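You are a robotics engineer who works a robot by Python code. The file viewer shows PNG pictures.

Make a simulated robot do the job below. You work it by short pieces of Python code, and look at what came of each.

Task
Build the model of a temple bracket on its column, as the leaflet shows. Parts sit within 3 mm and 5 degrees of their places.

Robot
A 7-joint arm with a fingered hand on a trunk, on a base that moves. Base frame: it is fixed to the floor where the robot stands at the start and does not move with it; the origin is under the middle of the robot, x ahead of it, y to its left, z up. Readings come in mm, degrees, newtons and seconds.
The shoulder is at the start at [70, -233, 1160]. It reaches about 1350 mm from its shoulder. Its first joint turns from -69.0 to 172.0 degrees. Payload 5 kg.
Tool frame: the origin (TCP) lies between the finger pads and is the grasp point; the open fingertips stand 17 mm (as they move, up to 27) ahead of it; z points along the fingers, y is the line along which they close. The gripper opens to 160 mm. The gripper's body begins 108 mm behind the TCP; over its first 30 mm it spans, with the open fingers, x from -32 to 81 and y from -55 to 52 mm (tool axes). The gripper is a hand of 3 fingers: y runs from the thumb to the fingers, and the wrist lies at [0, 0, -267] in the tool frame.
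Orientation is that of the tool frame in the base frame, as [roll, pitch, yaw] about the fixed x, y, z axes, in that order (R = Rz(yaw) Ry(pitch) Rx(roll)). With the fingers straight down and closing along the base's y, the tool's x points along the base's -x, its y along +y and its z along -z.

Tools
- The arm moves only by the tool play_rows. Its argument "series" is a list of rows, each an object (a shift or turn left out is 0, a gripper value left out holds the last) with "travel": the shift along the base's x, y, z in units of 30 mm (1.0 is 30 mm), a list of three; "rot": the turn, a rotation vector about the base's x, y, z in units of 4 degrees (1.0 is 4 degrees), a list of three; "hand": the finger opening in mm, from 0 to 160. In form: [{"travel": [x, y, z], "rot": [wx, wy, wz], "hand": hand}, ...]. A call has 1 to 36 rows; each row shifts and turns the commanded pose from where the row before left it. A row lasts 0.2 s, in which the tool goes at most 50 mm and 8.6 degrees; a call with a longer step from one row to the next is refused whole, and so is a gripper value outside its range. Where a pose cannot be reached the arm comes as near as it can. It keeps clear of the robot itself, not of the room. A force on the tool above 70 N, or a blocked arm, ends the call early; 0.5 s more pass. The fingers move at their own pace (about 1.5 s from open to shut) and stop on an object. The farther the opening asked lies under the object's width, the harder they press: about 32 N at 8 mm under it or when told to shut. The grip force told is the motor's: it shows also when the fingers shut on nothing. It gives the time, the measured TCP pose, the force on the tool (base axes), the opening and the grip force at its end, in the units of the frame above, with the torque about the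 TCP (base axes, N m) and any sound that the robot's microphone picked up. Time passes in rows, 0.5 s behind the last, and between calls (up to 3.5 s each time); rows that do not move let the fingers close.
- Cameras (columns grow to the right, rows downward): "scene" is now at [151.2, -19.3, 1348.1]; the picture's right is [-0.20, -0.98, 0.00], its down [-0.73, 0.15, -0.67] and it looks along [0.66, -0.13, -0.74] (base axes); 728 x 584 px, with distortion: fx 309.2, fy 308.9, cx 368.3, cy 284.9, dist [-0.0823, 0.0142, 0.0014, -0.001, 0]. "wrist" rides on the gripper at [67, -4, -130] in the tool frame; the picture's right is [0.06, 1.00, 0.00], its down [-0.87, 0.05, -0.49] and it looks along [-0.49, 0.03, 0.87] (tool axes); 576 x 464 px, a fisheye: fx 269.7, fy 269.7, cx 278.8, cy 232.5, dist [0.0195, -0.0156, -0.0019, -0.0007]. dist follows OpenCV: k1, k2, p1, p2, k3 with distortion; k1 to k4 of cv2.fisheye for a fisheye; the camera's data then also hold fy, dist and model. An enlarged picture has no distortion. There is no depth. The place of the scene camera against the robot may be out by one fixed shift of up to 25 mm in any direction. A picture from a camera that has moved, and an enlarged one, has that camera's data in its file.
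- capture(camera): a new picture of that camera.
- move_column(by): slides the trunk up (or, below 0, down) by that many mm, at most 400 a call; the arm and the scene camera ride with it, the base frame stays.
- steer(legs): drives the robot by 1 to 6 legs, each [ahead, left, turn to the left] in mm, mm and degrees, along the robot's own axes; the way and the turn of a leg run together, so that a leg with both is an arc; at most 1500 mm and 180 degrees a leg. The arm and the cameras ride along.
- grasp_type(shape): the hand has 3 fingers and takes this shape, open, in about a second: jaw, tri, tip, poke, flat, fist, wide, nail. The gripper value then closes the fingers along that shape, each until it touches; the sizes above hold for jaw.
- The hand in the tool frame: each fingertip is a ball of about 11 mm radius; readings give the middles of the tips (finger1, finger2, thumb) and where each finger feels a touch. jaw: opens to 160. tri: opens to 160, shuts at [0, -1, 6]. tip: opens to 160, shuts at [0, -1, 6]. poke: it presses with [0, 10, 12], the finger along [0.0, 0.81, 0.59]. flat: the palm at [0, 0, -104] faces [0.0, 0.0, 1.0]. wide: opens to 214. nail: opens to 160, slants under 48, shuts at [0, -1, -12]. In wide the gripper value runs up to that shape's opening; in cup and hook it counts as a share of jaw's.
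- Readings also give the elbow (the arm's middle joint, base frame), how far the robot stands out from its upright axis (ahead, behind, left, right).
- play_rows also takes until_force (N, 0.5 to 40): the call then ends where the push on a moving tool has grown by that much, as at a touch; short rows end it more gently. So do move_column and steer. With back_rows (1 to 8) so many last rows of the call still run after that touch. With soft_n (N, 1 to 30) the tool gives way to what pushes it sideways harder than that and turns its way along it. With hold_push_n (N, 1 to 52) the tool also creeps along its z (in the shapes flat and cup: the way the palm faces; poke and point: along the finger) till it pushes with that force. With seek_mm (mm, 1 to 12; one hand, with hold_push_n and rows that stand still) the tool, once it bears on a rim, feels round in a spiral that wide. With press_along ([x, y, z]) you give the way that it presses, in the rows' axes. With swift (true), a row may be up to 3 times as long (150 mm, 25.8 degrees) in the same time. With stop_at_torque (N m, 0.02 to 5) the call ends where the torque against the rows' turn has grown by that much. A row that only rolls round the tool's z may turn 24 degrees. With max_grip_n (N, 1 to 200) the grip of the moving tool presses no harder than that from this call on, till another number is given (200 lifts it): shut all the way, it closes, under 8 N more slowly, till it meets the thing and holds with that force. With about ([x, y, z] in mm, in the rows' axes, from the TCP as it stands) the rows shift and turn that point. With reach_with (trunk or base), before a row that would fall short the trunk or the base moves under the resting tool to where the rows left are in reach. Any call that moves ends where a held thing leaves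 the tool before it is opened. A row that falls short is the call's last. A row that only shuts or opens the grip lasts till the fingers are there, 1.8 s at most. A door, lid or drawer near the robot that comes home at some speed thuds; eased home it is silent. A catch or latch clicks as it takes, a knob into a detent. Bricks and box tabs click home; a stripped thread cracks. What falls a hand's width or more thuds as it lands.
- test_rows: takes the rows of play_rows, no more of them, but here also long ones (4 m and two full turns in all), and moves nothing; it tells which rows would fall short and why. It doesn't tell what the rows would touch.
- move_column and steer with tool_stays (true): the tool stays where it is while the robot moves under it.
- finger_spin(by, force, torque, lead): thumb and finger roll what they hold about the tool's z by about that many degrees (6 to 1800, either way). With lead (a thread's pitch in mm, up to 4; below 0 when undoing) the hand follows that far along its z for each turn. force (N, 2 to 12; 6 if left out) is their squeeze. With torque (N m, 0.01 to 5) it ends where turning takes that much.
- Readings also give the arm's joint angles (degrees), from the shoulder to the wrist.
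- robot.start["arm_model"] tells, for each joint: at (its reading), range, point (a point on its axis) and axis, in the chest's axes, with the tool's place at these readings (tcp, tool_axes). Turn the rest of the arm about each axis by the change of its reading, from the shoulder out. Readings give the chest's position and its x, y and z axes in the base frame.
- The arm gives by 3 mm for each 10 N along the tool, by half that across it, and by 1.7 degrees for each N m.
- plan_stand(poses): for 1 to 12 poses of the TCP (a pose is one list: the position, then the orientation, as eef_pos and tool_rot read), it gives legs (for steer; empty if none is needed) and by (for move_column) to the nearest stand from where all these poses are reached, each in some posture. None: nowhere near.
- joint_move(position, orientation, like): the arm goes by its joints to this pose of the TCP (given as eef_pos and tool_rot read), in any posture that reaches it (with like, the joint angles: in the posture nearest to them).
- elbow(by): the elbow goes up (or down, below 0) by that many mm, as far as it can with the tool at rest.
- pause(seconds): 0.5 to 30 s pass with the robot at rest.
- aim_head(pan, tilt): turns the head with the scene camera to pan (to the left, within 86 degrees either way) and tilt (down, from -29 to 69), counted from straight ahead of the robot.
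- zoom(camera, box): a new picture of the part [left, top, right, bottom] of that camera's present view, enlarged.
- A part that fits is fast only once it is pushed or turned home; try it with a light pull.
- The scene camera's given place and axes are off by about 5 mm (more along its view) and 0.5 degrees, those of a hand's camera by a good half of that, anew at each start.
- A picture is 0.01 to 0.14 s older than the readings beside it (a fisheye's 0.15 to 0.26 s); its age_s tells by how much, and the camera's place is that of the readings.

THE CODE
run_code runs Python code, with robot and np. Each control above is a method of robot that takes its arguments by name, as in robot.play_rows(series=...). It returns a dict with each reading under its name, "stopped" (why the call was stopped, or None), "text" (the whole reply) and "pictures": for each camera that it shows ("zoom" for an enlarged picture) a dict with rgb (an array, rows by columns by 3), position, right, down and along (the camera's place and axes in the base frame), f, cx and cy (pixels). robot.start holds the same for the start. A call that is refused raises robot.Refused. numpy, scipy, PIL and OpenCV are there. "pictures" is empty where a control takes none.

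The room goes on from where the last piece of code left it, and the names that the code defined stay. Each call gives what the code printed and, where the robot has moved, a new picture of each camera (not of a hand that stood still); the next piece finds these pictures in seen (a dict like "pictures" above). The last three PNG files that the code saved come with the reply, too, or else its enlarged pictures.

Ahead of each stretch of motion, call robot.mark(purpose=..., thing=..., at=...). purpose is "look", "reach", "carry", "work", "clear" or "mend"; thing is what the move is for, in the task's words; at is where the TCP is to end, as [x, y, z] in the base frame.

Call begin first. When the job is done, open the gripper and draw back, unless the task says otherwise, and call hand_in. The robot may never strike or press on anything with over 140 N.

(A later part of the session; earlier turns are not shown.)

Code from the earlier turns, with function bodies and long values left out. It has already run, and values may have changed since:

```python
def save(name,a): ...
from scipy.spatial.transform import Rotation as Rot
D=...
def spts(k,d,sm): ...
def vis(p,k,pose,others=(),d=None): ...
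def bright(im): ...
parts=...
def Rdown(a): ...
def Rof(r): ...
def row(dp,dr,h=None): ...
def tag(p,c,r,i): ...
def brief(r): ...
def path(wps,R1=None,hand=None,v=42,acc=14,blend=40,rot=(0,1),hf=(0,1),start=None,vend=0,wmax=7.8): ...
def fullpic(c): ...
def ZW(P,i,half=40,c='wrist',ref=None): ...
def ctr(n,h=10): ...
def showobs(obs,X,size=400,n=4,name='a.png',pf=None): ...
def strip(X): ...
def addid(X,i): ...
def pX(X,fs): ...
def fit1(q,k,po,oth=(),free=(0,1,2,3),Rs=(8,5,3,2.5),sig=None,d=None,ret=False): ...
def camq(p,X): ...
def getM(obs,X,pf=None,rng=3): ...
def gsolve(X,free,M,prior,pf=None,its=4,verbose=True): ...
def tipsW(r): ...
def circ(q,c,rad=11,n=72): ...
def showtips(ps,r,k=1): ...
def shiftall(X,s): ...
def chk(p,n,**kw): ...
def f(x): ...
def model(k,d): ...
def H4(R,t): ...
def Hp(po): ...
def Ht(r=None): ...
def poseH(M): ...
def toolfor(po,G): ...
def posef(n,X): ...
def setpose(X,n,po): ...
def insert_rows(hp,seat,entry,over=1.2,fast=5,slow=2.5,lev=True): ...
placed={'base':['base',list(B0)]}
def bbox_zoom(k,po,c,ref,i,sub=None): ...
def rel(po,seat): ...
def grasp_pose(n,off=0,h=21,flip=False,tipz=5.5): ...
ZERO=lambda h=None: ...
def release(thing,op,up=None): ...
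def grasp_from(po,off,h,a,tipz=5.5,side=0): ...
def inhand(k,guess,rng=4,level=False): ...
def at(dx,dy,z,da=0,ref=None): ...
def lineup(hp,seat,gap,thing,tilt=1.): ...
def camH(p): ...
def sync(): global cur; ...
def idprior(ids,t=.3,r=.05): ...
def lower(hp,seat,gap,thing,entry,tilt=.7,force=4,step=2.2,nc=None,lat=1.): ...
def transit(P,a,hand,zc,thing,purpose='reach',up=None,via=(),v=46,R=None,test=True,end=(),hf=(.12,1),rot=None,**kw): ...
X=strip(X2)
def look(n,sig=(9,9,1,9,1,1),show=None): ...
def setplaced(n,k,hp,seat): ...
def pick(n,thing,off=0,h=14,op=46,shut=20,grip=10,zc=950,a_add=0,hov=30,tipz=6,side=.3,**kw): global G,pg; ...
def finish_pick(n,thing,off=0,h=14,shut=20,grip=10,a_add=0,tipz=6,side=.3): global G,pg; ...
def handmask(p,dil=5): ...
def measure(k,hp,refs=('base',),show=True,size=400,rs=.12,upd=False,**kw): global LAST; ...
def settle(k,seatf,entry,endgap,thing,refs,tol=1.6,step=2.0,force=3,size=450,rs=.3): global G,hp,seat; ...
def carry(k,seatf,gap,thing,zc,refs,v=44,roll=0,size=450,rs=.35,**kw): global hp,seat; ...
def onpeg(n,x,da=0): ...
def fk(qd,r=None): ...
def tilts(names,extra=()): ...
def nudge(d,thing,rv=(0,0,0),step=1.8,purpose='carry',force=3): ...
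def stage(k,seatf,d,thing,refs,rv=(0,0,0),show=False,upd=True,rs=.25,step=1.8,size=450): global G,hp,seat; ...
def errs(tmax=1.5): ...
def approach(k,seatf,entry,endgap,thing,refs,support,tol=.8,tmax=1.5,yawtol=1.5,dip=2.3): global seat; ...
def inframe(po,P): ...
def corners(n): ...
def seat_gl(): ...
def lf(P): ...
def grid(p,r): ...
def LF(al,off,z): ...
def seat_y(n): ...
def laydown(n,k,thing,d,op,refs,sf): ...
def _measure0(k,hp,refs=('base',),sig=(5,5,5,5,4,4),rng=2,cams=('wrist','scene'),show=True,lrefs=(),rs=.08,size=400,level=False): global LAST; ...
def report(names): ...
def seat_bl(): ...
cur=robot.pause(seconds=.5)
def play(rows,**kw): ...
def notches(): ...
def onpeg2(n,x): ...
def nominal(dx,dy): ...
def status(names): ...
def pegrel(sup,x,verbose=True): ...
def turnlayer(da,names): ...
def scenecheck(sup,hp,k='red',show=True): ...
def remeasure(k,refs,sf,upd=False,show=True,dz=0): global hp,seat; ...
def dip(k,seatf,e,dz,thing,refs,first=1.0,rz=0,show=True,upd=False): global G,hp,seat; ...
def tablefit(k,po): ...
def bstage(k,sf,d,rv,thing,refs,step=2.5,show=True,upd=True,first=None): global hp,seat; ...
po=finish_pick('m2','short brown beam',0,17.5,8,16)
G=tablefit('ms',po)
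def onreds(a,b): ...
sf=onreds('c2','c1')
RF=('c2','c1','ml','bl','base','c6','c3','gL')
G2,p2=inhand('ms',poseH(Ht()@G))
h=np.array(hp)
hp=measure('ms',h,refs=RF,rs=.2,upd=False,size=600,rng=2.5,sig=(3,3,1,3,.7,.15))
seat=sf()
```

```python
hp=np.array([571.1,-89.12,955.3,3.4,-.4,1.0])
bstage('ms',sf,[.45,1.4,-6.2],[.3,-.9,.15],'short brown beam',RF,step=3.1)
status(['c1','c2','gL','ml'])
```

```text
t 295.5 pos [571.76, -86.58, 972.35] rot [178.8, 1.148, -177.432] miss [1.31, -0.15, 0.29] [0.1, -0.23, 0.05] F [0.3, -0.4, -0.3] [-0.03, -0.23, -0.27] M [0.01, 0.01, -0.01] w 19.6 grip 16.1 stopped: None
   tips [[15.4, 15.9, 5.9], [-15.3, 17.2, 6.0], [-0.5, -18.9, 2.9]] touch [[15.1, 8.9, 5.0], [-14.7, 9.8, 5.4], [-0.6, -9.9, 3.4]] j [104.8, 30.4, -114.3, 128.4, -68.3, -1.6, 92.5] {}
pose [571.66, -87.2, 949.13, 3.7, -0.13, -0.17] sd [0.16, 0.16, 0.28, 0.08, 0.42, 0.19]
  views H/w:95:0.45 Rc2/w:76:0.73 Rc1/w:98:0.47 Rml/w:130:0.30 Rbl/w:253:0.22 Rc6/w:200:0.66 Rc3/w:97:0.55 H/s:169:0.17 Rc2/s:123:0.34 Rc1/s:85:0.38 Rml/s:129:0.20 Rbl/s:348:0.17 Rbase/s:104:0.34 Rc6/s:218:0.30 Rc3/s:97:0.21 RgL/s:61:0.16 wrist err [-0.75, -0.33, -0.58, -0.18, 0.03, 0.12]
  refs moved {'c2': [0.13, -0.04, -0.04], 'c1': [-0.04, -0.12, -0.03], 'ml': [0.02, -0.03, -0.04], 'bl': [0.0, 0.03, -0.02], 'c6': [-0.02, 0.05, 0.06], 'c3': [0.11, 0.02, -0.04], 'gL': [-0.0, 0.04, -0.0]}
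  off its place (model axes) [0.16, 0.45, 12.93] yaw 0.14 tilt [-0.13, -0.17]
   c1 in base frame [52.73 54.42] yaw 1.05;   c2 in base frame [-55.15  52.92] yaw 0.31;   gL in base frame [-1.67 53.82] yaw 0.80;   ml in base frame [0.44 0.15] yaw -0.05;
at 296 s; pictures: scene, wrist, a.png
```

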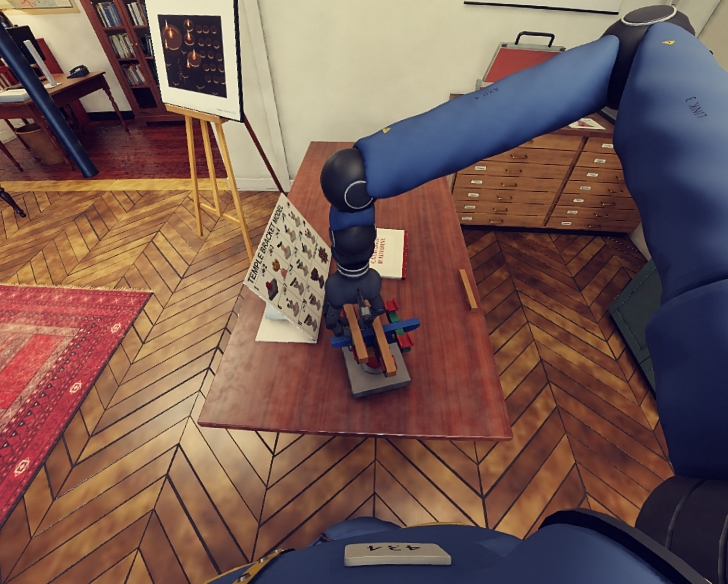

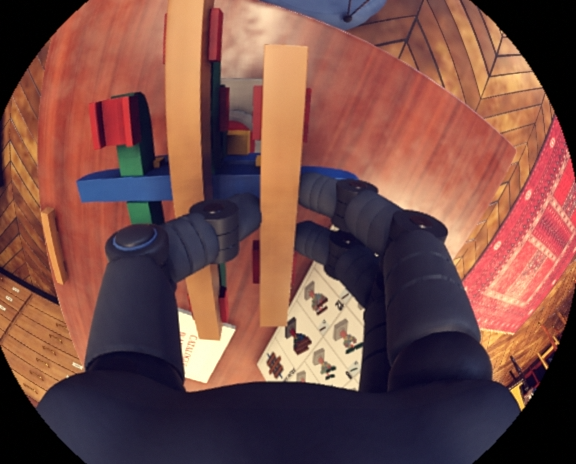

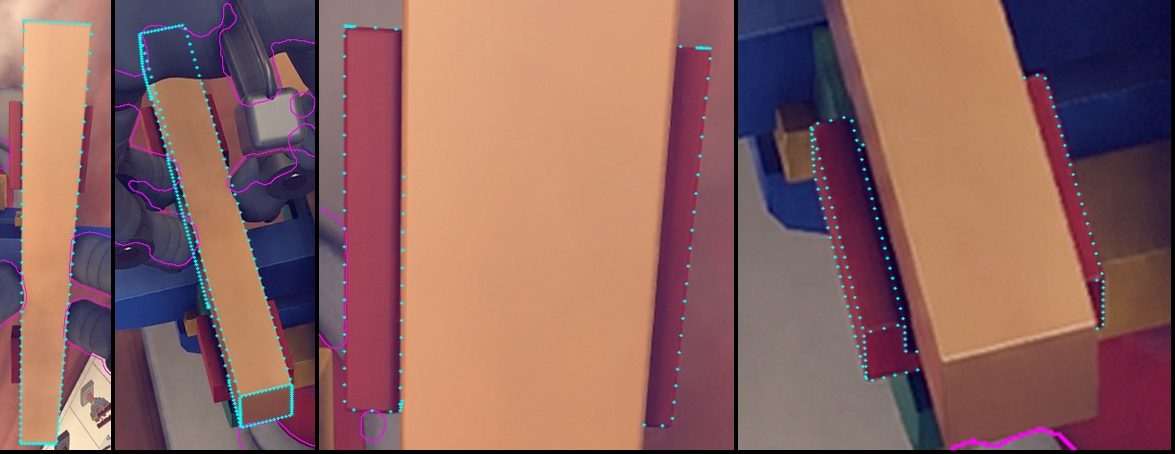

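```python
bstage('ms',sf,[.0,-.35,-7.6],[0,0,-.1],'short brown beam',RF,step=1.9,first=1,upd=False)
tilts(['gL','c2','bl','ml'],[('ms',hp)]);
```

```text
t 296.9 pos [571.59, -88.27, 964.18] rot [178.828, 1.253, -177.377] miss [-0.17, -1.34, -0.57] [-0.02, -0.11, 0.15] F [0.9, 0.0, -0.8] [0.24, -0.19, -0.8] M [0.01, -0.03, -0.01] w 19.6 grip 15.2 stopped: None
   tips [[15.4, 15.9, 5.9], [-15.3, 17.2, 6.0], [-0.5, -18.9, 2.9]] touch [[14.9, 8.9, 5.1], [-15.4, 10.3, 4.9], [-0.4, -9.6, 3.3]] j [104.1, 30.3, -114.6, 128.1, -68.1, -2.4, 92.2] {}
pose [571.79, -87.45, 941.4, 3.68, -0.28, -0.08] sd [0.16, 0.17, 0.28, 0.08, 0.44, 0.19]
  views H/w:94:0.38 Rc2/w:95:0.61 Rc1/w:118:0.66 Rml/w:125:0.28 Rbl/w:238:0.25 Rc6/w:200:0.62 Rc3/w:99:0.58 H/s:157:0.23 Rc2/s:115:0.32 Rc1/s:97:0.29 Rml/s:126:0.18 Rbl/s:352:0.20 Rbase/s:104:0.35 Rc6/s:219:0.31 Rc3/s:100:0.22 RgL/s:61:0.19 wrist err [-0.31, 1.15, -0.31, -0.11, 0.11, 0.04]
  refs moved {'c2': [0.11, -0.03, 0.47], 'c1': [0.02, -0.06, 0.01], 'ml': [-0.0, -0.1, -0.04], 'bl': [-0.0, 0.03, -0.02], 'c6': [-0.01, -0.01, -0.02], 'c3': [0.05, -0.07, -0.03], 'gL': [-0.0, 0.02, 0.04]}
  off its place (model axes) [0.27, 0.19, 5.2] yaw 0.12 tilt [-0.28, -0.08]
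   gL [0.03, -0.54, 0.07, -0.65, 1.3, -0.17] 31 66
   c2 [0.04, 0.19, 0.03, 0.43, 1.05, 0.34] 83 113
   bl [0.19, 0.09, 0.21, -0.16, -0.46, 0.27] 332 352
   ml [0.03, 0.06, 0.04, -0.07, 0.38, 0.06] 114 123
at 297 s; pictures: scene, wrist, a.png
```

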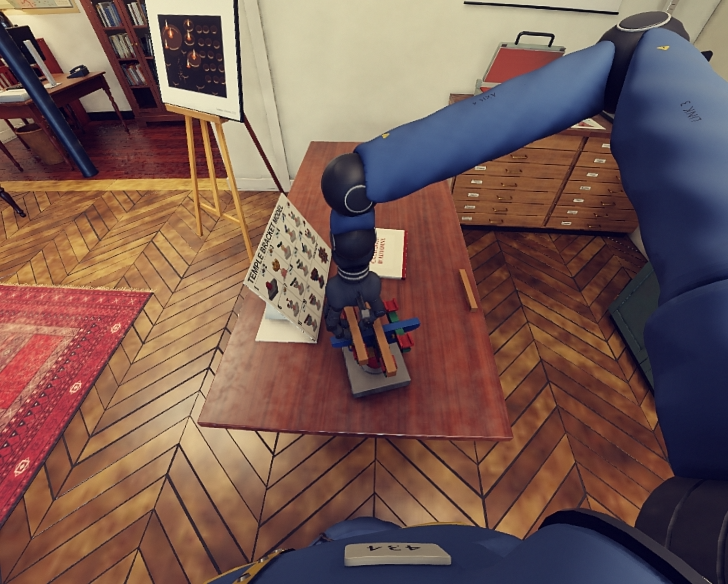

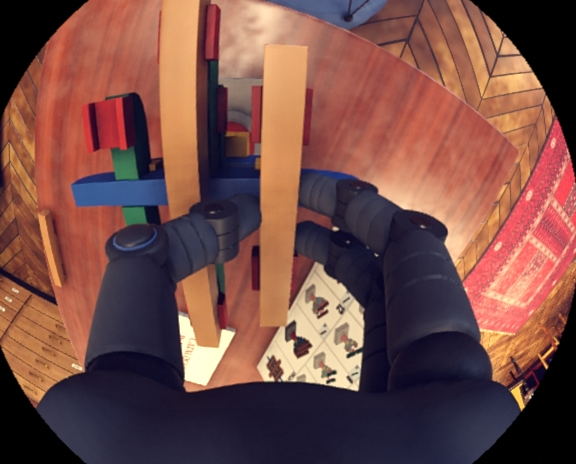

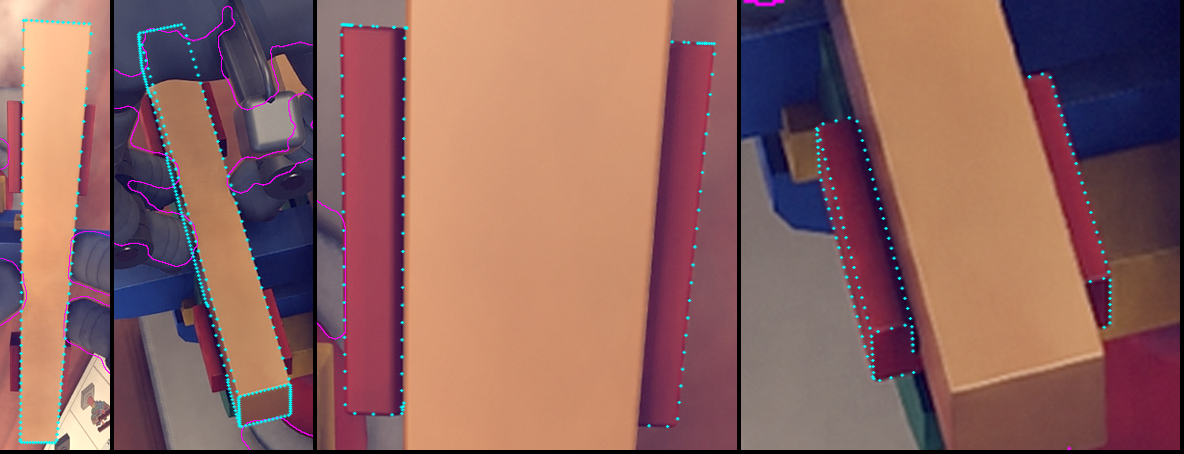

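```python
bstage('ms',sf,[-.1,-.1,-4.7],[0,0,-.05],'short brown beam',RF,step=1.6,first=1,upd=False)
tilts(['gL','c2','bl','ml'],[('ms',hp)]);
z=ZW(np.array(cur['eef_pos']),None,50,'scene');save('b.png',bright(z['rgb']))
```

```text
t 298.1 pos [570.35, -86.59, 959.1] rot [178.814, 1.105, -177.327] miss [-1.14, 1.78, -0.38] [0.01, 0.15, 0.1] F [-0.1, 0.0, -0.9] [0.06, 0.24, -0.38] M [0.02, 0.0, 0.01] w 18.5 grip 15.8 stopped: None
   tips [[15.4, 15.9, 5.9], [-15.3, 17.2, 6.0], [-0.4, -19.8, 3.9]] touch [[14.6, 9.5, 5.9], [-14.7, 9.9, 4.8], [0.3, -10.2, 4.4]] j [103.6, 30.2, -114.7, 128.0, -68.0, -2.8, 92.2] {}
pose [571.41, -86.93, 936.39, 3.53, 0.32, -0.19] sd [0.17, 0.2, 0.28, 0.09, 0.49, 0.2]
  views H/w:92:0.42 Rc2/w:120:0.29 Rc1/w:123:0.44 Rml/w:122:0.27 Rbl/w:220:0.25 Rc6/w:200:0.68 Rc3/w:97:0.61 H/s:131:0.20 Rc2/s:113:0.27 Rc1/s:107:0.40 Rml/s:128:0.16 Rbl/s:345:0.20 Rbase/s:104:0.33 Rc6/s:219:0.30 Rc3/s:101:0.26 RgL/s:63:0.58 wrist err [0.12, 0.07, -0.32, -0.15, -0.06, -0.01]
  refs moved {'c2': [0.01, 0.25, 0.35], 'c1': [0.06, 0.24, -0.14], 'ml': [0.0, -0.12, -0.03], 'bl': [-0.01, -0.01, -0.01], 'c6': [-0.03, -0.04, -0.02], 'c3': [0.09, -0.14, -0.05], 'gL': [-0.02, -0.16, 0.11]}
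  off its place (model axes) [-0.08, 0.72, 0.19] yaw -0.04 tilt [0.32, -0.19]
   gL [-0.04, -0.04, -0.05, -0.07, 2.73, -0.51] 27 35
   c2 [0.04, 0.48, 0.01, 0.45, 0.73, -0.05] 105 112
   bl [0.19, 0.04, 0.19, -0.16, -0.44, 0.26] 325 343
   ml [0.05, 0.04, 0.08, -0.05, 0.32, 0.04] 118 126
at 298 s; pictures: scene, wrist, a.png, b.png
```

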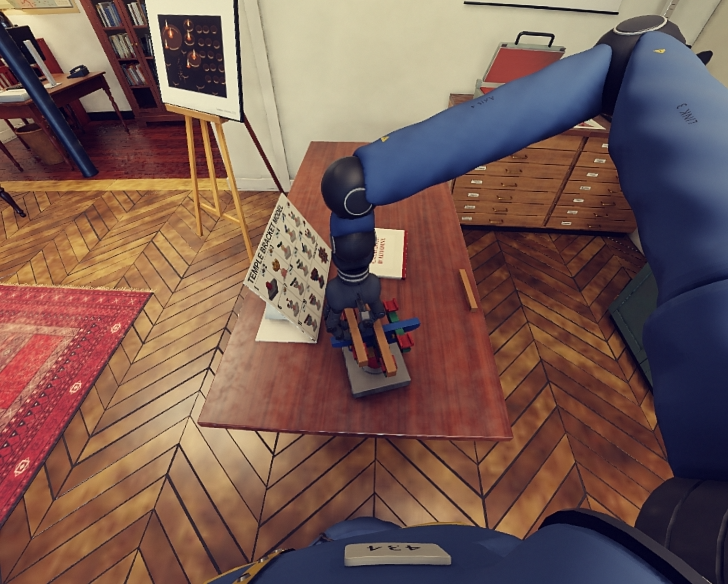

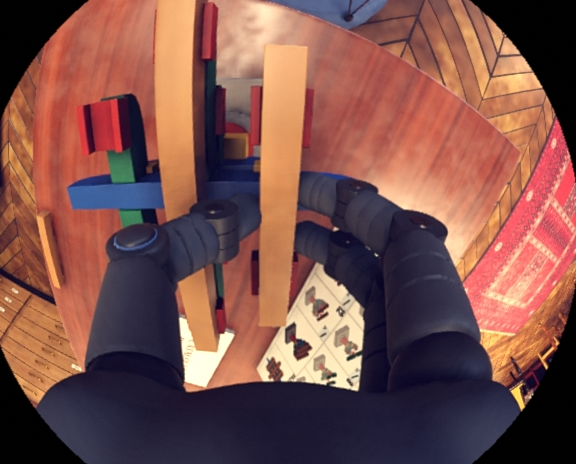

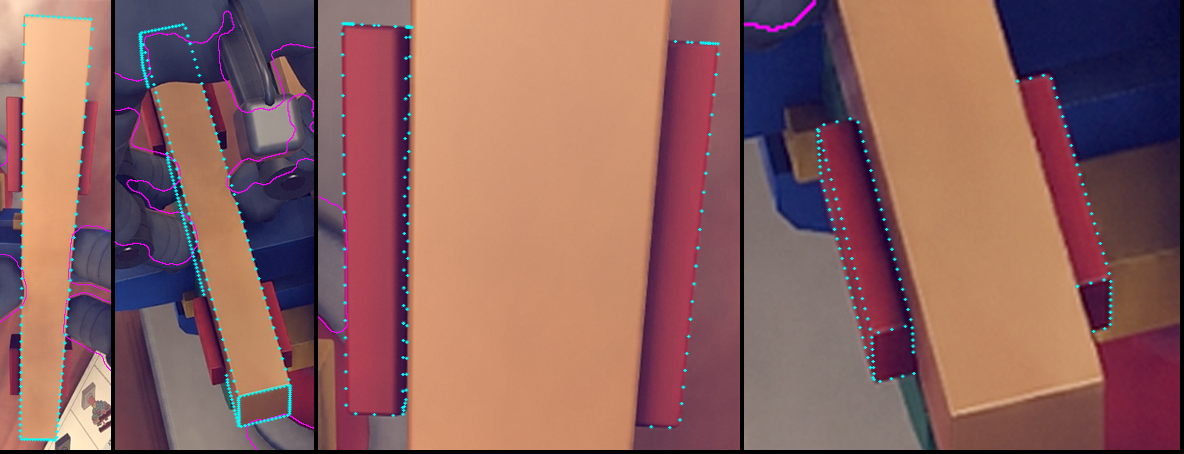

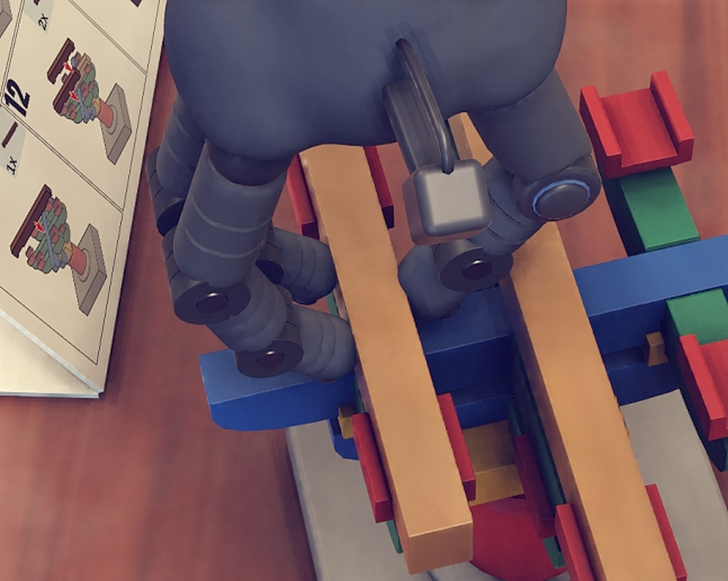

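```python
robot.mark(purpose='clear',thing='short brown beam',at=list(cur['eef_pos']))
play([ZERO(24.5)])
g=measure('ms',hp,refs=RF,rs=.2,upd=True,size=450,rng=2.5,sig=(3,3,1,3,.5,.3));rel(g,sf());placed['mL']=['ms',list(g[:4])]
status(['mL','ml','c1','c2','c3','bl'])
z=ZW(np.array(cur['eef_pos']),None,50,'scene');save('b.png',bright(z['rgb']))
```

```text
t 299.2 pos [570.49, -86.6, 959.32] rot [178.815, 1.124, -177.334] miss [0.14, -0.01, 0.22] [-0.0, -0.02, -0.01] F [-0.5, -0.8, 0.4] [-0.03, 0.29, -0.26] M [-0.01, 0.02, -0.01] w 23.9 grip 0.1 stopped: None
   tips [[15.6, 21.5, 5.8], [-15.3, 21.1, 7.3], [-0.5, -23.5, 4.3]] touch None j [103.7, 30.2, -114.7, 128.0, -68.0, -2.8, 92.2] {}
pose [571.62, -87.1, 935.69, 3.45, 0.41, -0.06] sd [0.16, 0.16, 0.32, 0.09, 0.36, 0.18]
  views H/w:97:0.36 Rc2/w:117:0.25 Rc1/w:110:0.40 Rml/w:123:0.25 Rbl/w:218:0.26 Rc6/w:200:0.71 Rc3/w:98:0.59 H/s:145:0.20 Rc2/s:112:0.41 Rc1/s:104:0.39 Rml/s:121:0.17 Rbl/s:338:0.23 Rbase/s:103:0.32 Rc6/s:219:0.29 Rc3/s:98:0.19 RgL/s:70:0.80 wrist err [0.15, -0.0, -0.35, -0.16, -0.07, -0.0]
  refs moved {'c2': [0.02, 0.2, 0.33], 'c1': [-0.01, 0.32, -0.16], 'ml': [-0.0, -0.12, -0.03], 'bl': [-0.04, 0.01, 0.03], 'c6': [-0.01, 0.01, -0.02], 'c3': [0.1, -0.12, -0.05], 'gL': [-0.02, -0.19, 0.05]}
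  off its place (model axes) [0.11, 0.29, -0.51] yaw -0.18 tilt [0.41, -0.06]
   mL in base frame [-1.09 54.22] yaw 0.68;   ml in base frame [0.43 0.03] yaw -0.08;   c1 in base frame [52.73 54.74] yaw 0.89;   c2 in base frame [-55.12  53.12] yaw 0.64;   c3 in base frame [-101.32   -0.1 ] yaw -0.01;   bl in base frame [-0.07  0.16] yaw 1.44;
at 299 s; pictures: scene, wrist, a.png, b.png
```

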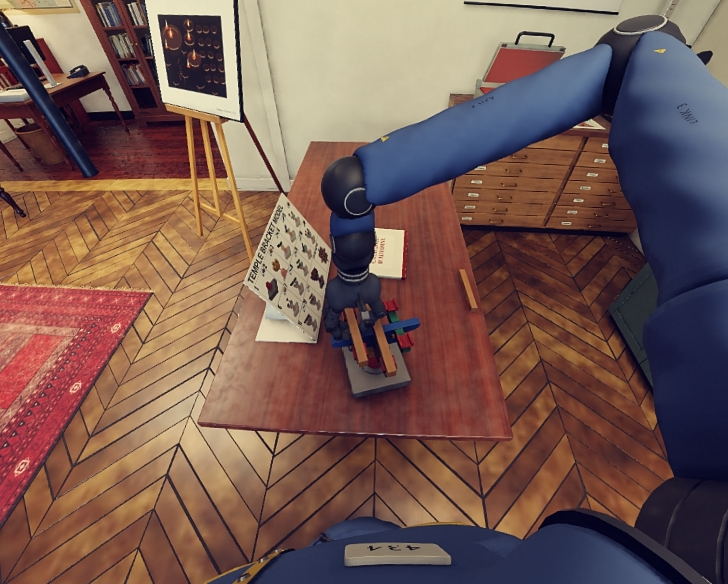

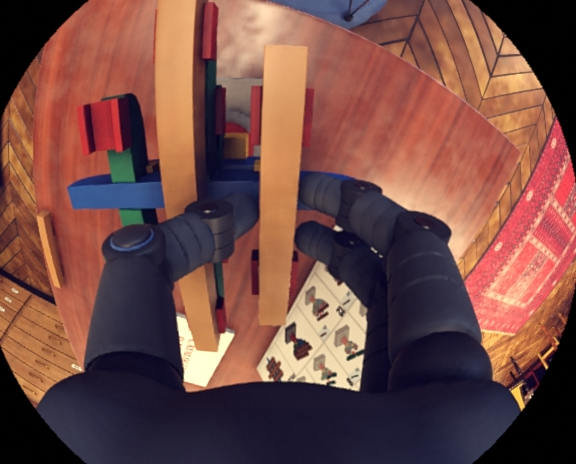

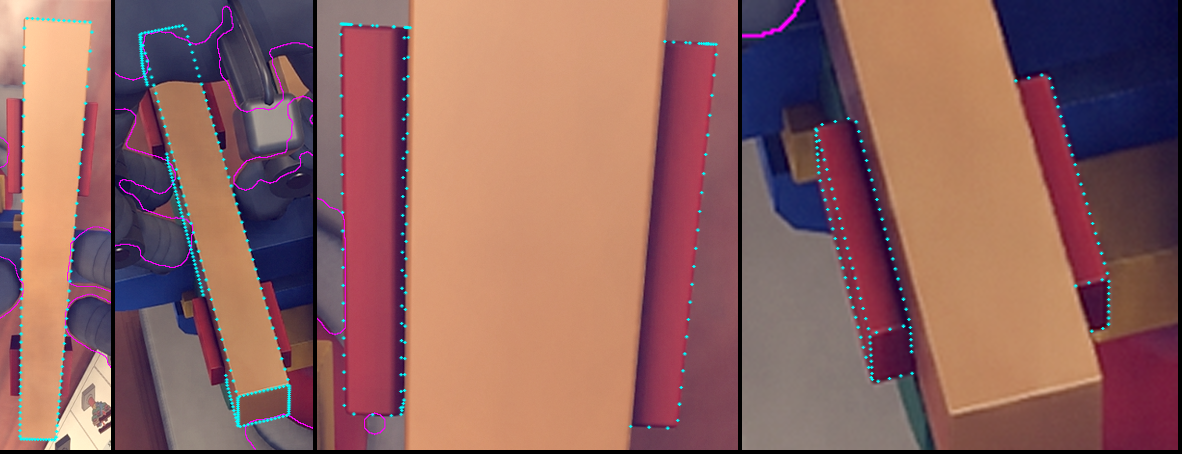

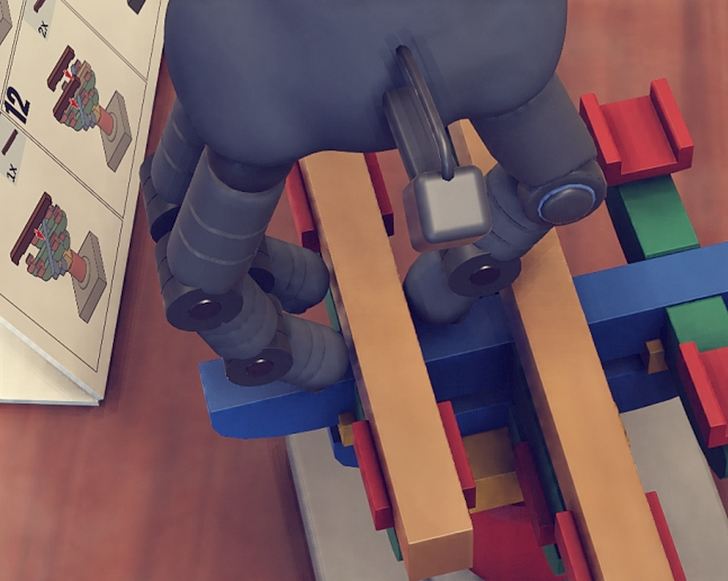

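```python
def Rlean(a,r):
    return Rot.from_rotvec(np.radians(r)*np.array([np.cos(np.radians(a)),np.sin(np.radians(a)),0]))*Rdown(a)
k,po=parts['m1'];P=grasp_from(po,0,18.7,po[3],tipz=6,side=.4)
transit(P+[0,0,32],None,40,870,'short brown beam',up=1038,via=[(670,-280,1015)],R=Rlean(po[3],4))
pg=look('m1',show='b.png')
tilts(['ml','mL','gR','bl','c2','c5','c6'])
z=ZW([575,-141,910],None,130,'scene');save('a.png',z['rgb'])
```

```text
18 rows; every row is in reach
t 303.4 pos [794.52, -522.49, 797.3] rot [176.169, -0.034, 170.201] miss [0.72, -1.59, 0.13] [-0.16, 0.06, -0.05] F [-0.4, -0.4, 0.0] [0.09, -0.44, -0.56] M [0.01, -0.01, 0.02] w 41.9 grip 0.0 stopped: None
   tips [[15.4, 30.3, 6.5], [-15.0, 30.3, 5.5], [0.3, -32.6, 4.2]] touch None j [92.0, 52.5, -123.7, 81.8, -55.7, 8.1, 40.5] {}
m1 seen at [0.6, -0.51, -0.31, 0.02] 222 0.31
   ml [0.1, 0.36, 0.15, 0.04, 0.26, -0.08] 209 212
   mL [-0.03, 0.07, 0.02, 0.06, 0.16, -0.12] 204 209
   gR [-0.28, 0.03, -0.47, -0.02, 0.07, -0.41] 192 206
   bl [0.03, -0.05, 0.1, -0.32, -0.45, 0.58] 372 375
   c2 [-0.03, 0.34, -0.05, 0.22, 0.36, -0.43] 106 118
   c5 [-0.01, 0.11, -0.02, 0.1, 0.2, -0.52] 220 236
   c6 [0.12, 0.21, 0.02, -0.03, 0.03, -0.43] 198 216
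at 303 s; pictures: scene, wrist, b.png, a.png
```

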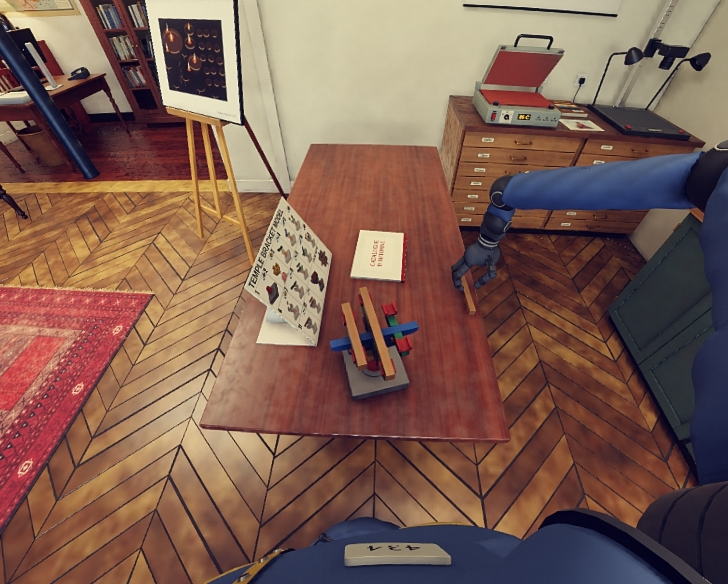

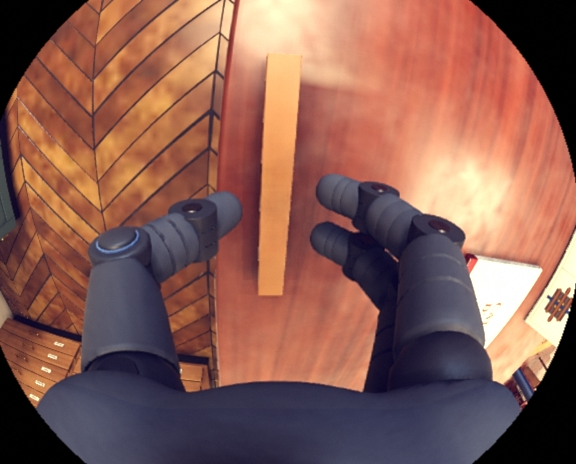

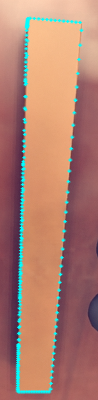

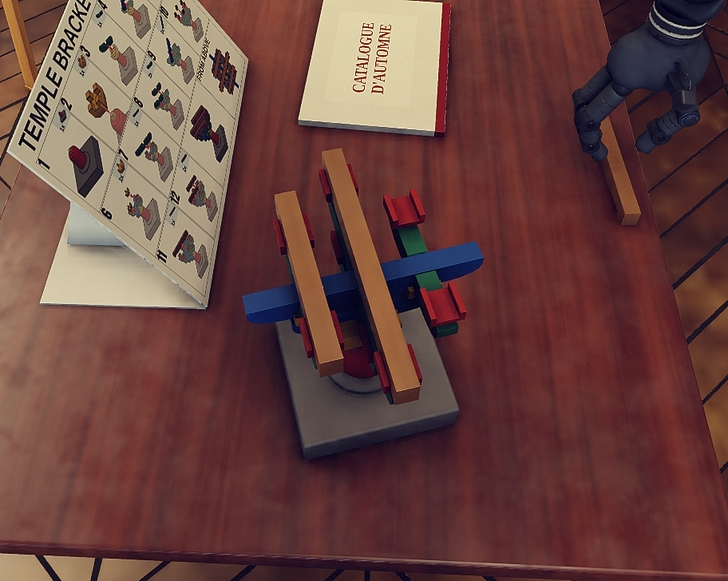

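```python
pg[2]=X['T'];pg[4:]=0
P=grasp_from(pg,0,18.4,pg[3],side=.3,tipz=6)
robot.mark(purpose='reach',thing='short brown beam',at=P.tolist())
play(path([P],Rlean(pg[3],4),v=12,acc=6,rot=(0,.5))+[ZERO(8)],max_grip_n=16)
G2,po=inhand('ms',pg);G=tablefit('ms',po);print(G[:3,3])
z=ZW(np.array(cur['eef_pos']),None,50,'scene');save('b.png',bright(z['rgb']))
```

```text
t 306.5 pos [794.68, -521.93, 766.29] rot [176.074, 0.022, 170.181] miss [0.3, -0.41, 1.42] [-0.08, -0.01, -0.09] F [-0.9, 1.0, 1.0]  M [-0.04, 0.0, 0.02] w 20.5 grip 15.9 stopped: None
   tips [[15.5, 17.2, 5.0], [-15.6, 18.1, 5.3], [-0.2, -19.0, 2.5]] touch [[14.6, 9.0, 4.6], [-15.4, 9.0, 5.4], [-0.1, -10.4, 3.9]] j [89.1, 51.7, -123.3, 79.9, -53.7, 7.6, 40.0] {}
in hand: pose [798.26, -522.63, 741.39, -9.71, 0.58, 0.73] in tool [-3.63 -1.79 24.83] n 182 med 0.31 sd [0.69, 0.16, 0.89, 0.08, 0.49, 0.75]
scene [ 794.57 -523.06  740.47   -9.61] 133 0.13 wrist [ 795.34 -522.29  742.61   -9.58] 195 0.53
[-0.71 -1.87 23.61]
at 306 s; pictures: scene, wrist, c.png, b.png
```

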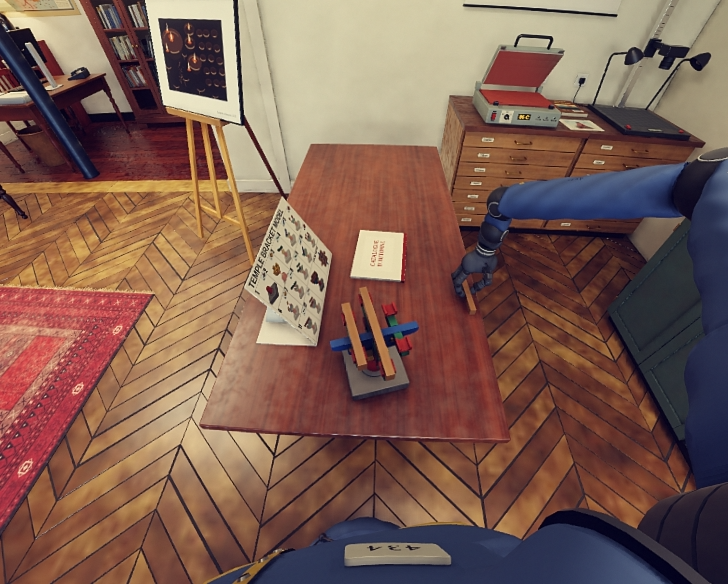

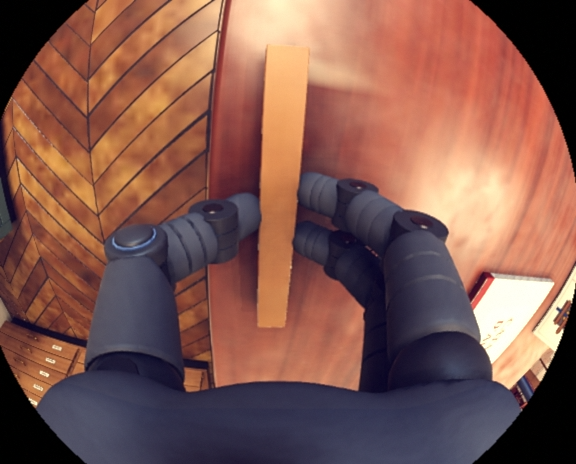

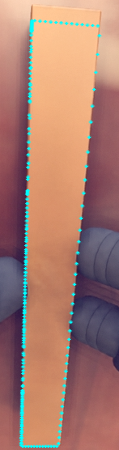

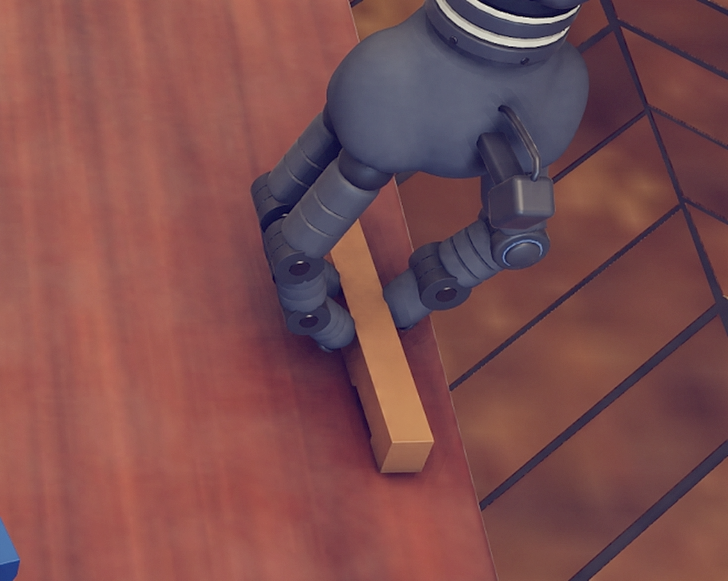

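```python
sf=onreds('c6','c5');print(sf());RF=('c6','c5','ml','bl','base','mL','c3','gR')
carry('ms',sf,18,'short brown beam',1012,RF,up=985,v=42,roll=0)
status(['c5','c6','gR','ml','mL','bl'])
```

```text
[ 580.   -195.17  936.2     3.84]
18 rows; every row is in reach
t 310.8 pos [577.77, -194.62, 977.54] rot [176.066, -0.017, -176.343] miss [-1.5, 0.35, -0.34] [0.01, 0.04, 0.06] F [0.5, -0.3, -1.0] [0.23, 0.11, -0.7] M [-0.02, -0.01, 0.0] w 20.7 grip 16.2 stopped: None
   tips [[15.5, 17.2, 5.0], [-15.6, 18.1, 5.3], [-0.2, -19.0, 2.5]] touch [[14.9, 8.0, 5.7], [-15.0, 10.3, 5.2], [0.2, -11.2, 3.8]] j [103.5, 45.3, -114.4, 128.9, -69.0, -1.1, 77.6] {}
pose [580.63, -194.76, 951.44, 3.82, 0.47, -0.35] sd [0.35, 0.15, 0.41, 0.08, 0.38, 0.21]
  views H/w:184:0.57 Rc6/w:71:1.14 Rc5/w:86:0.75 Rml/w:111:0.44 Rbl/w:193:0.30 Rbase/w:39:0.56 RmL/w:109:0.43 Rc3/w:62:0.49 RgR/w:58:1.00 H/s:151:0.25 Rc6/s:100:0.20 Rml/s:200:0.23 Rbl/s:316:0.18 Rbase/s:97:0.31 RmL/s:212:0.22 Rc3/s:98:0.25 RgR/s:87:0.68 wrist err [0.43, -0.61, -0.53, 0.02, 0.02, 0.14]
  refs moved {'c6': [0.04, 0.11, -0.06], 'c5': [-0.05, 0.18, 0.18], 'ml': [0.12, 0.15, 0.03], 'bl': [0.07, -0.04, 0.0], 'mL': [-0.09, -0.02, 0.04], 'c3': [-0.14, 0.03, -0.07], 'gR': [-0.08, 0.59, 0.33]}
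  off its place (model axes) [0.65, 0.24, 15.24] yaw -0.07 tilt [0.47, -0.35]
   c5 in base frame [ 56.42 -52.93] yaw 1.00;   c6 in base frame [-52.29 -55.05] yaw 0.66;   gR in base frame [  1.27 -53.88] yaw 1.37;   ml in base frame [0.56 0.18] yaw -0.05;   mL in base frame [-1.18 54.2 ] yaw 0.72;   bl in base frame [0.   0.12] yaw 1.44;
at 311 s; pictures: scene, wrist, a.png
```

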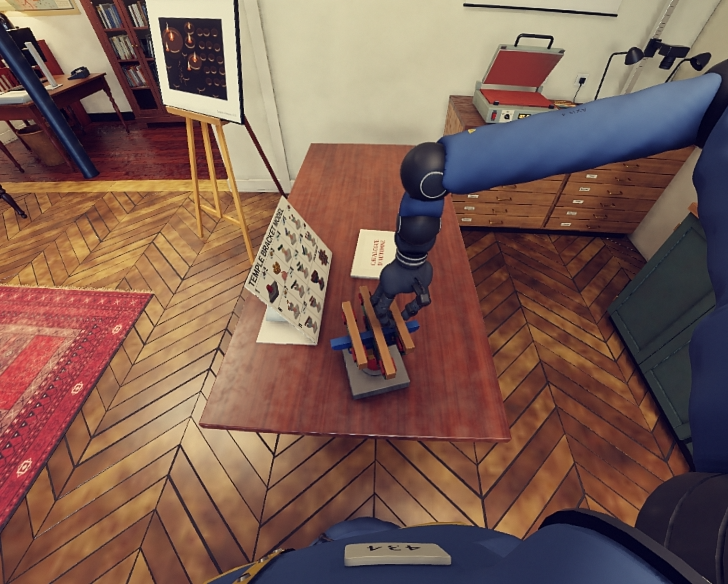

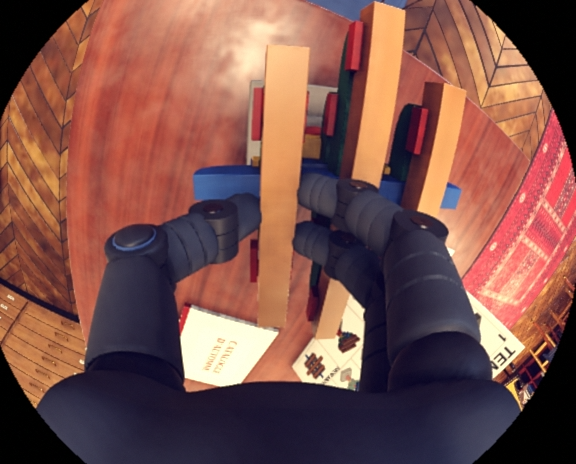

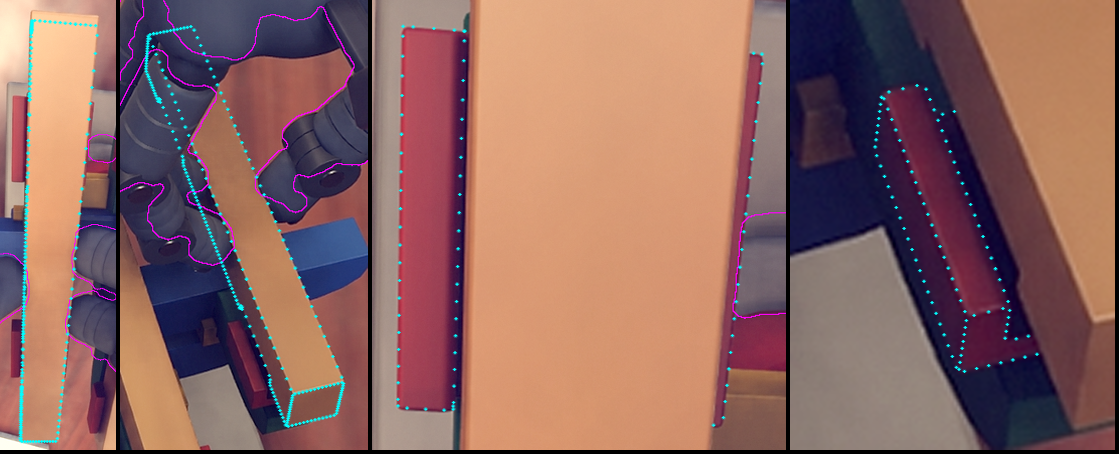

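```python
gs_=np.array(poseH(Ht()@G));print(gs_)
hp=measure('ms',gs_,refs=RF,rs=.2,upd=False,size=600,rng=.4,sig=(2,2,.6,2,.7,.5));seat=sf();rel(hp,seat)
```

```text
[ 578.48 -194.82  953.86    3.9     0.01    0.04]
pose [579.72, -194.71, 952.62, 3.78, 0.25, -0.18] sd [0.27, 0.13, 0.31, 0.08, 0.34, 0.19]
  views H/w:187:0.65 Rc6/w:72:1.03 Rc5/w:87:0.74 Rml/w:105:0.33 Rbl/w:193:0.31 Rbase/w:39:0.67 RmL/w:110:0.40 Rc3/w:64:0.50 RgR/w:63:0.67 H/s:153:0.52 Rc6/s:100:0.33 Rml/s:201:0.18 Rbl/s:316:0.18 Rbase/s:97:0.30 RmL/s:212:0.24 Rc3/s:102:0.16 RgR/s:87:0.87 wrist err [0.37, -0.31, -0.52, -0.05, 0.01, 0.15]
  refs moved {'c6': [0.02, 0.08, 0.05], 'c5': [-0.01, 0.09, 0.02], 'ml': [0.02, 0.02, -0.0], 'bl': [-0.0, -0.01, 0.01], 'mL': [-0.02, -0.01, 0.01], 'c3': [-0.01, 0.04, 0.02], 'gR': [-0.01, 0.17, 0.07]}
  off its place (model axes) [-0.26, 0.34, 16.42] yaw -0.11 tilt [0.25, -0.18]
at 311 s; pictures: a.png
```

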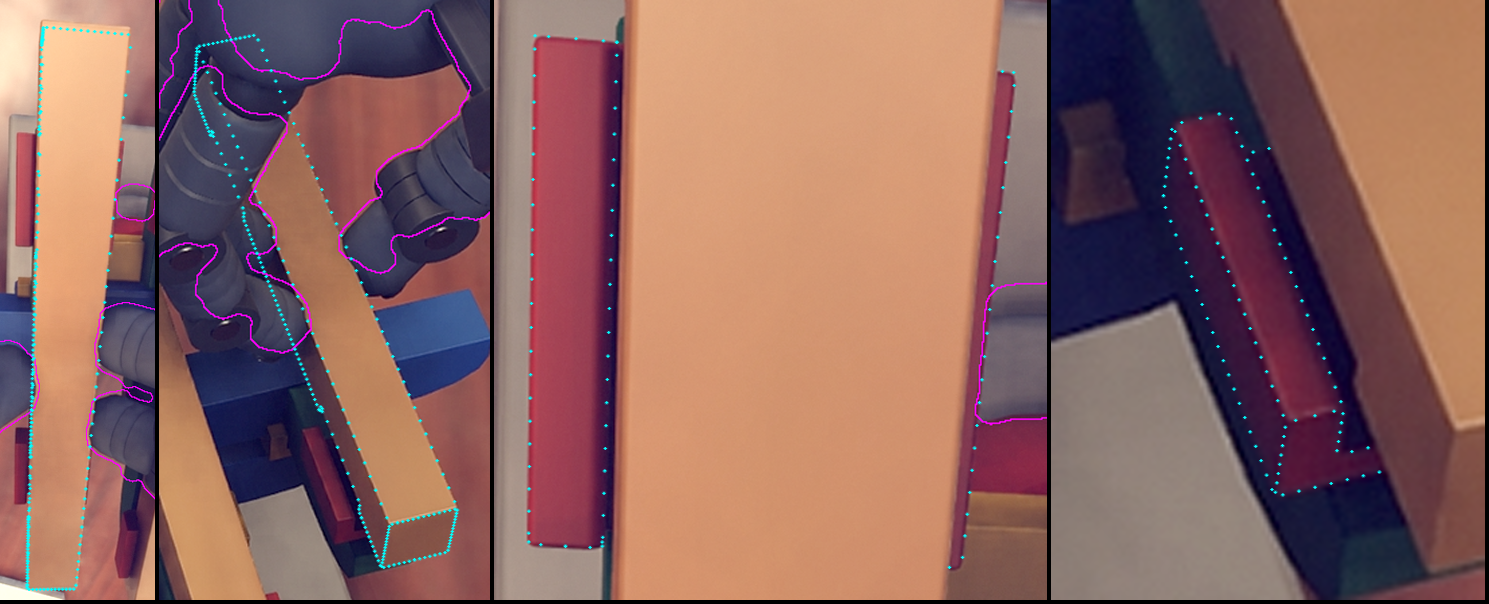

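```python
_vis0=vis
def vis(p,k,pose,others=(),d=None):
    sm,W,e=_vis0(p,k,pose,others,d)
    if k=='ms' and p.get('cam')=='wrist' and len(sm):
        P,e0=spts(k,d or D,sm);m=(P[:,2]>D['mH']-.3)&(np.abs(e0[:,2])<.1);return sm[m],W[m],e[m]
    return sm,W,e
placed['gR'][1]=[579.3,-195.55,901.72,-176.19]
RF=('c6','c5','ml','bl','base','mL','c3')
hp=measure('ms',gs_,refs=RF,rs=.2,upd=False,size=600,rng=2.5,sig=(3,3,1,2,1,.7));seat=sf();rel(hp,seat)
```

```text
pose [578.89, -194.25, 953.25, 3.74, 0.95, 0.13] sd [0.19, 0.23, 0.3, 0.12, 0.57, 0.2]
  views H/w:85:1.15 Rc6/w:69:0.82 Rc5/w:86:0.61 Rml/w:105:0.34 Rbl/w:194:0.31 Rbase/w:40:0.51 RmL/w:54:0.20 Rc3/w:62:0.49 H/s:152:0.51 Rc6/s:100:0.36 Rml/s:201:0.19 Rbl/s:309:0.17 Rbase/s:97:0.30 RmL/s:212:0.23 Rc3/s:103:0.18 wrist err [0.49, -0.36, -0.65, -0.01, 0.03, 0.16]
  refs moved {'c6': [0.04, 0.11, 0.06], 'c5': [-0.05, 0.15, 0.01], 'ml': [0.02, 0.02, -0.0], 'bl': [0.0, 0.01, 0.01], 'mL': [-0.04, -0.0, 0.01], 'c3': [0.02, 0.05, 0.03]}
  off its place (model axes) [-1.07, 0.83, 17.05] yaw -0.15 tilt [0.95, 0.13]
at 311 s; pictures: a.png
```

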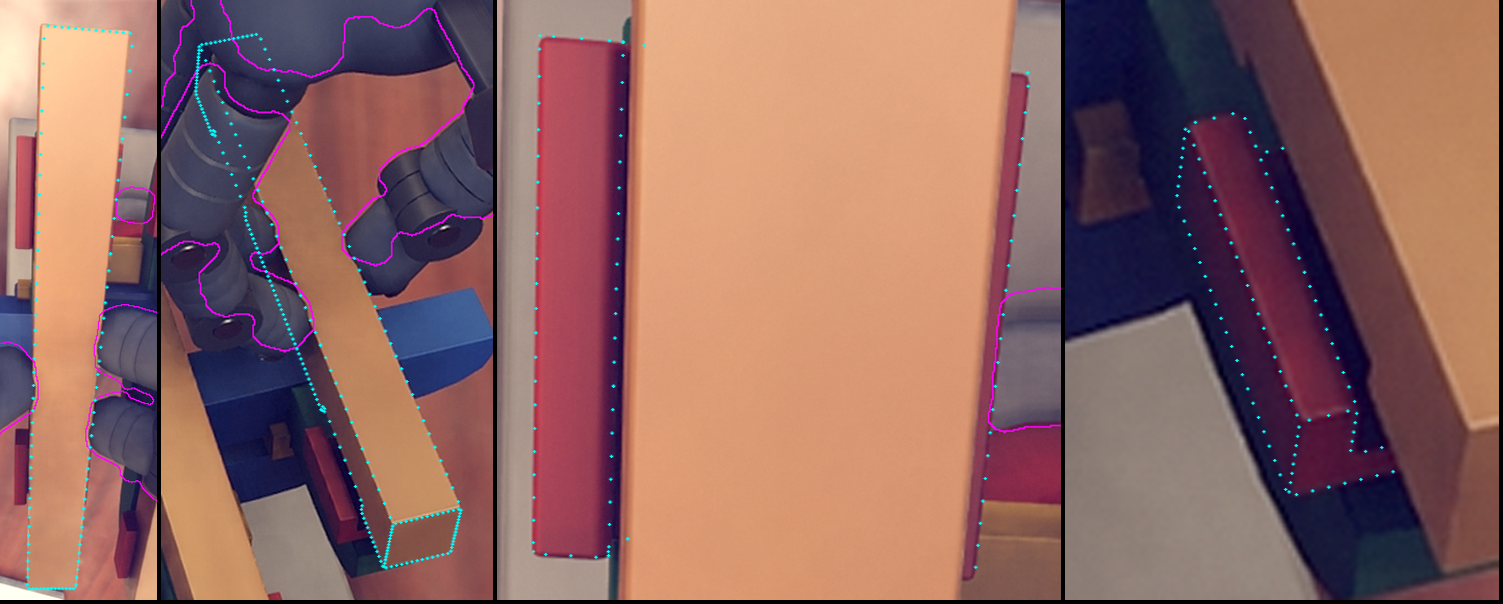

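```python
bstage('ms',sf,[.7,-.75,-6.0],[-.4,0,.1],'short brown beam',RF,step=3.0,upd=False)
def earviews():
    ims=[]
    for n in('c6','c5'):
        P=np.array(placed[n][1][:3])+[0,0,19];z=ZW(P,None,22,'wrist');ims.append(bright(z['rgb']))
    save('b.png',np.hstack(ims))
earviews()
```

```text
t 312.5 pos [579.48, -196.45, 970.88] rot [176.5, -0.256, -176.274] miss [1.01, -1.25, -0.66] [-0.05, 0.21, -0.03] F [-0.6, 0.6, -1.1] [0.22, 0.05, -0.58] M [0.01, 0.02, 0.02] w 20.7 grip 16.0 stopped: None
   tips [[15.5, 17.2, 5.0], [-15.6, 18.1, 5.3], [-0.2, -19.0, 2.5]] touch [[15.2, 9.0, 5.2], [-14.7, 10.1, 4.9], [-0.5, -11.1, 3.7]] j [103.0, 45.0, -114.6, 128.4, -69.1, -1.5, 77.4] {}
pose [579.88, -194.94, 947.4, 3.95, 0.32, 0.24] sd [0.17, 0.23, 0.25, 0.11, 0.56, 0.18]
  views H/w:93:0.44 Rc6/w:74:0.91 Rc5/w:95:0.78 Rml/w:109:0.46 Rbl/w:186:0.26 Rbase/w:42:0.33 RmL/w:54:0.20 Rc3/w:61:0.38 H/s:144:0.18 Rc6/s:98:0.23 Rml/s:202:0.22 Rbl/s:310:0.19 Rbase/s:95:0.29 RmL/s:211:0.22 Rc3/s:103:0.30 wrist err [-0.06, 1.23, -0.09, 0.19, 0.05, -0.06]
  refs moved {'c6': [0.09, 0.02, 0.07], 'c5': [-0.06, 0.05, 0.01], 'ml': [0.03, -0.0, 0.01], 'bl': [-0.01, 0.04, 0.0], 'mL': [-0.07, 0.0, 0.02], 'c3': [0.02, -0.02, 0.06]}
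  off its place (model axes) [-0.12, 0.1, 11.2] yaw 0.06 tilt [0.32, 0.24]
at 313 s; pictures: scene, wrist, a.png, b.png
```

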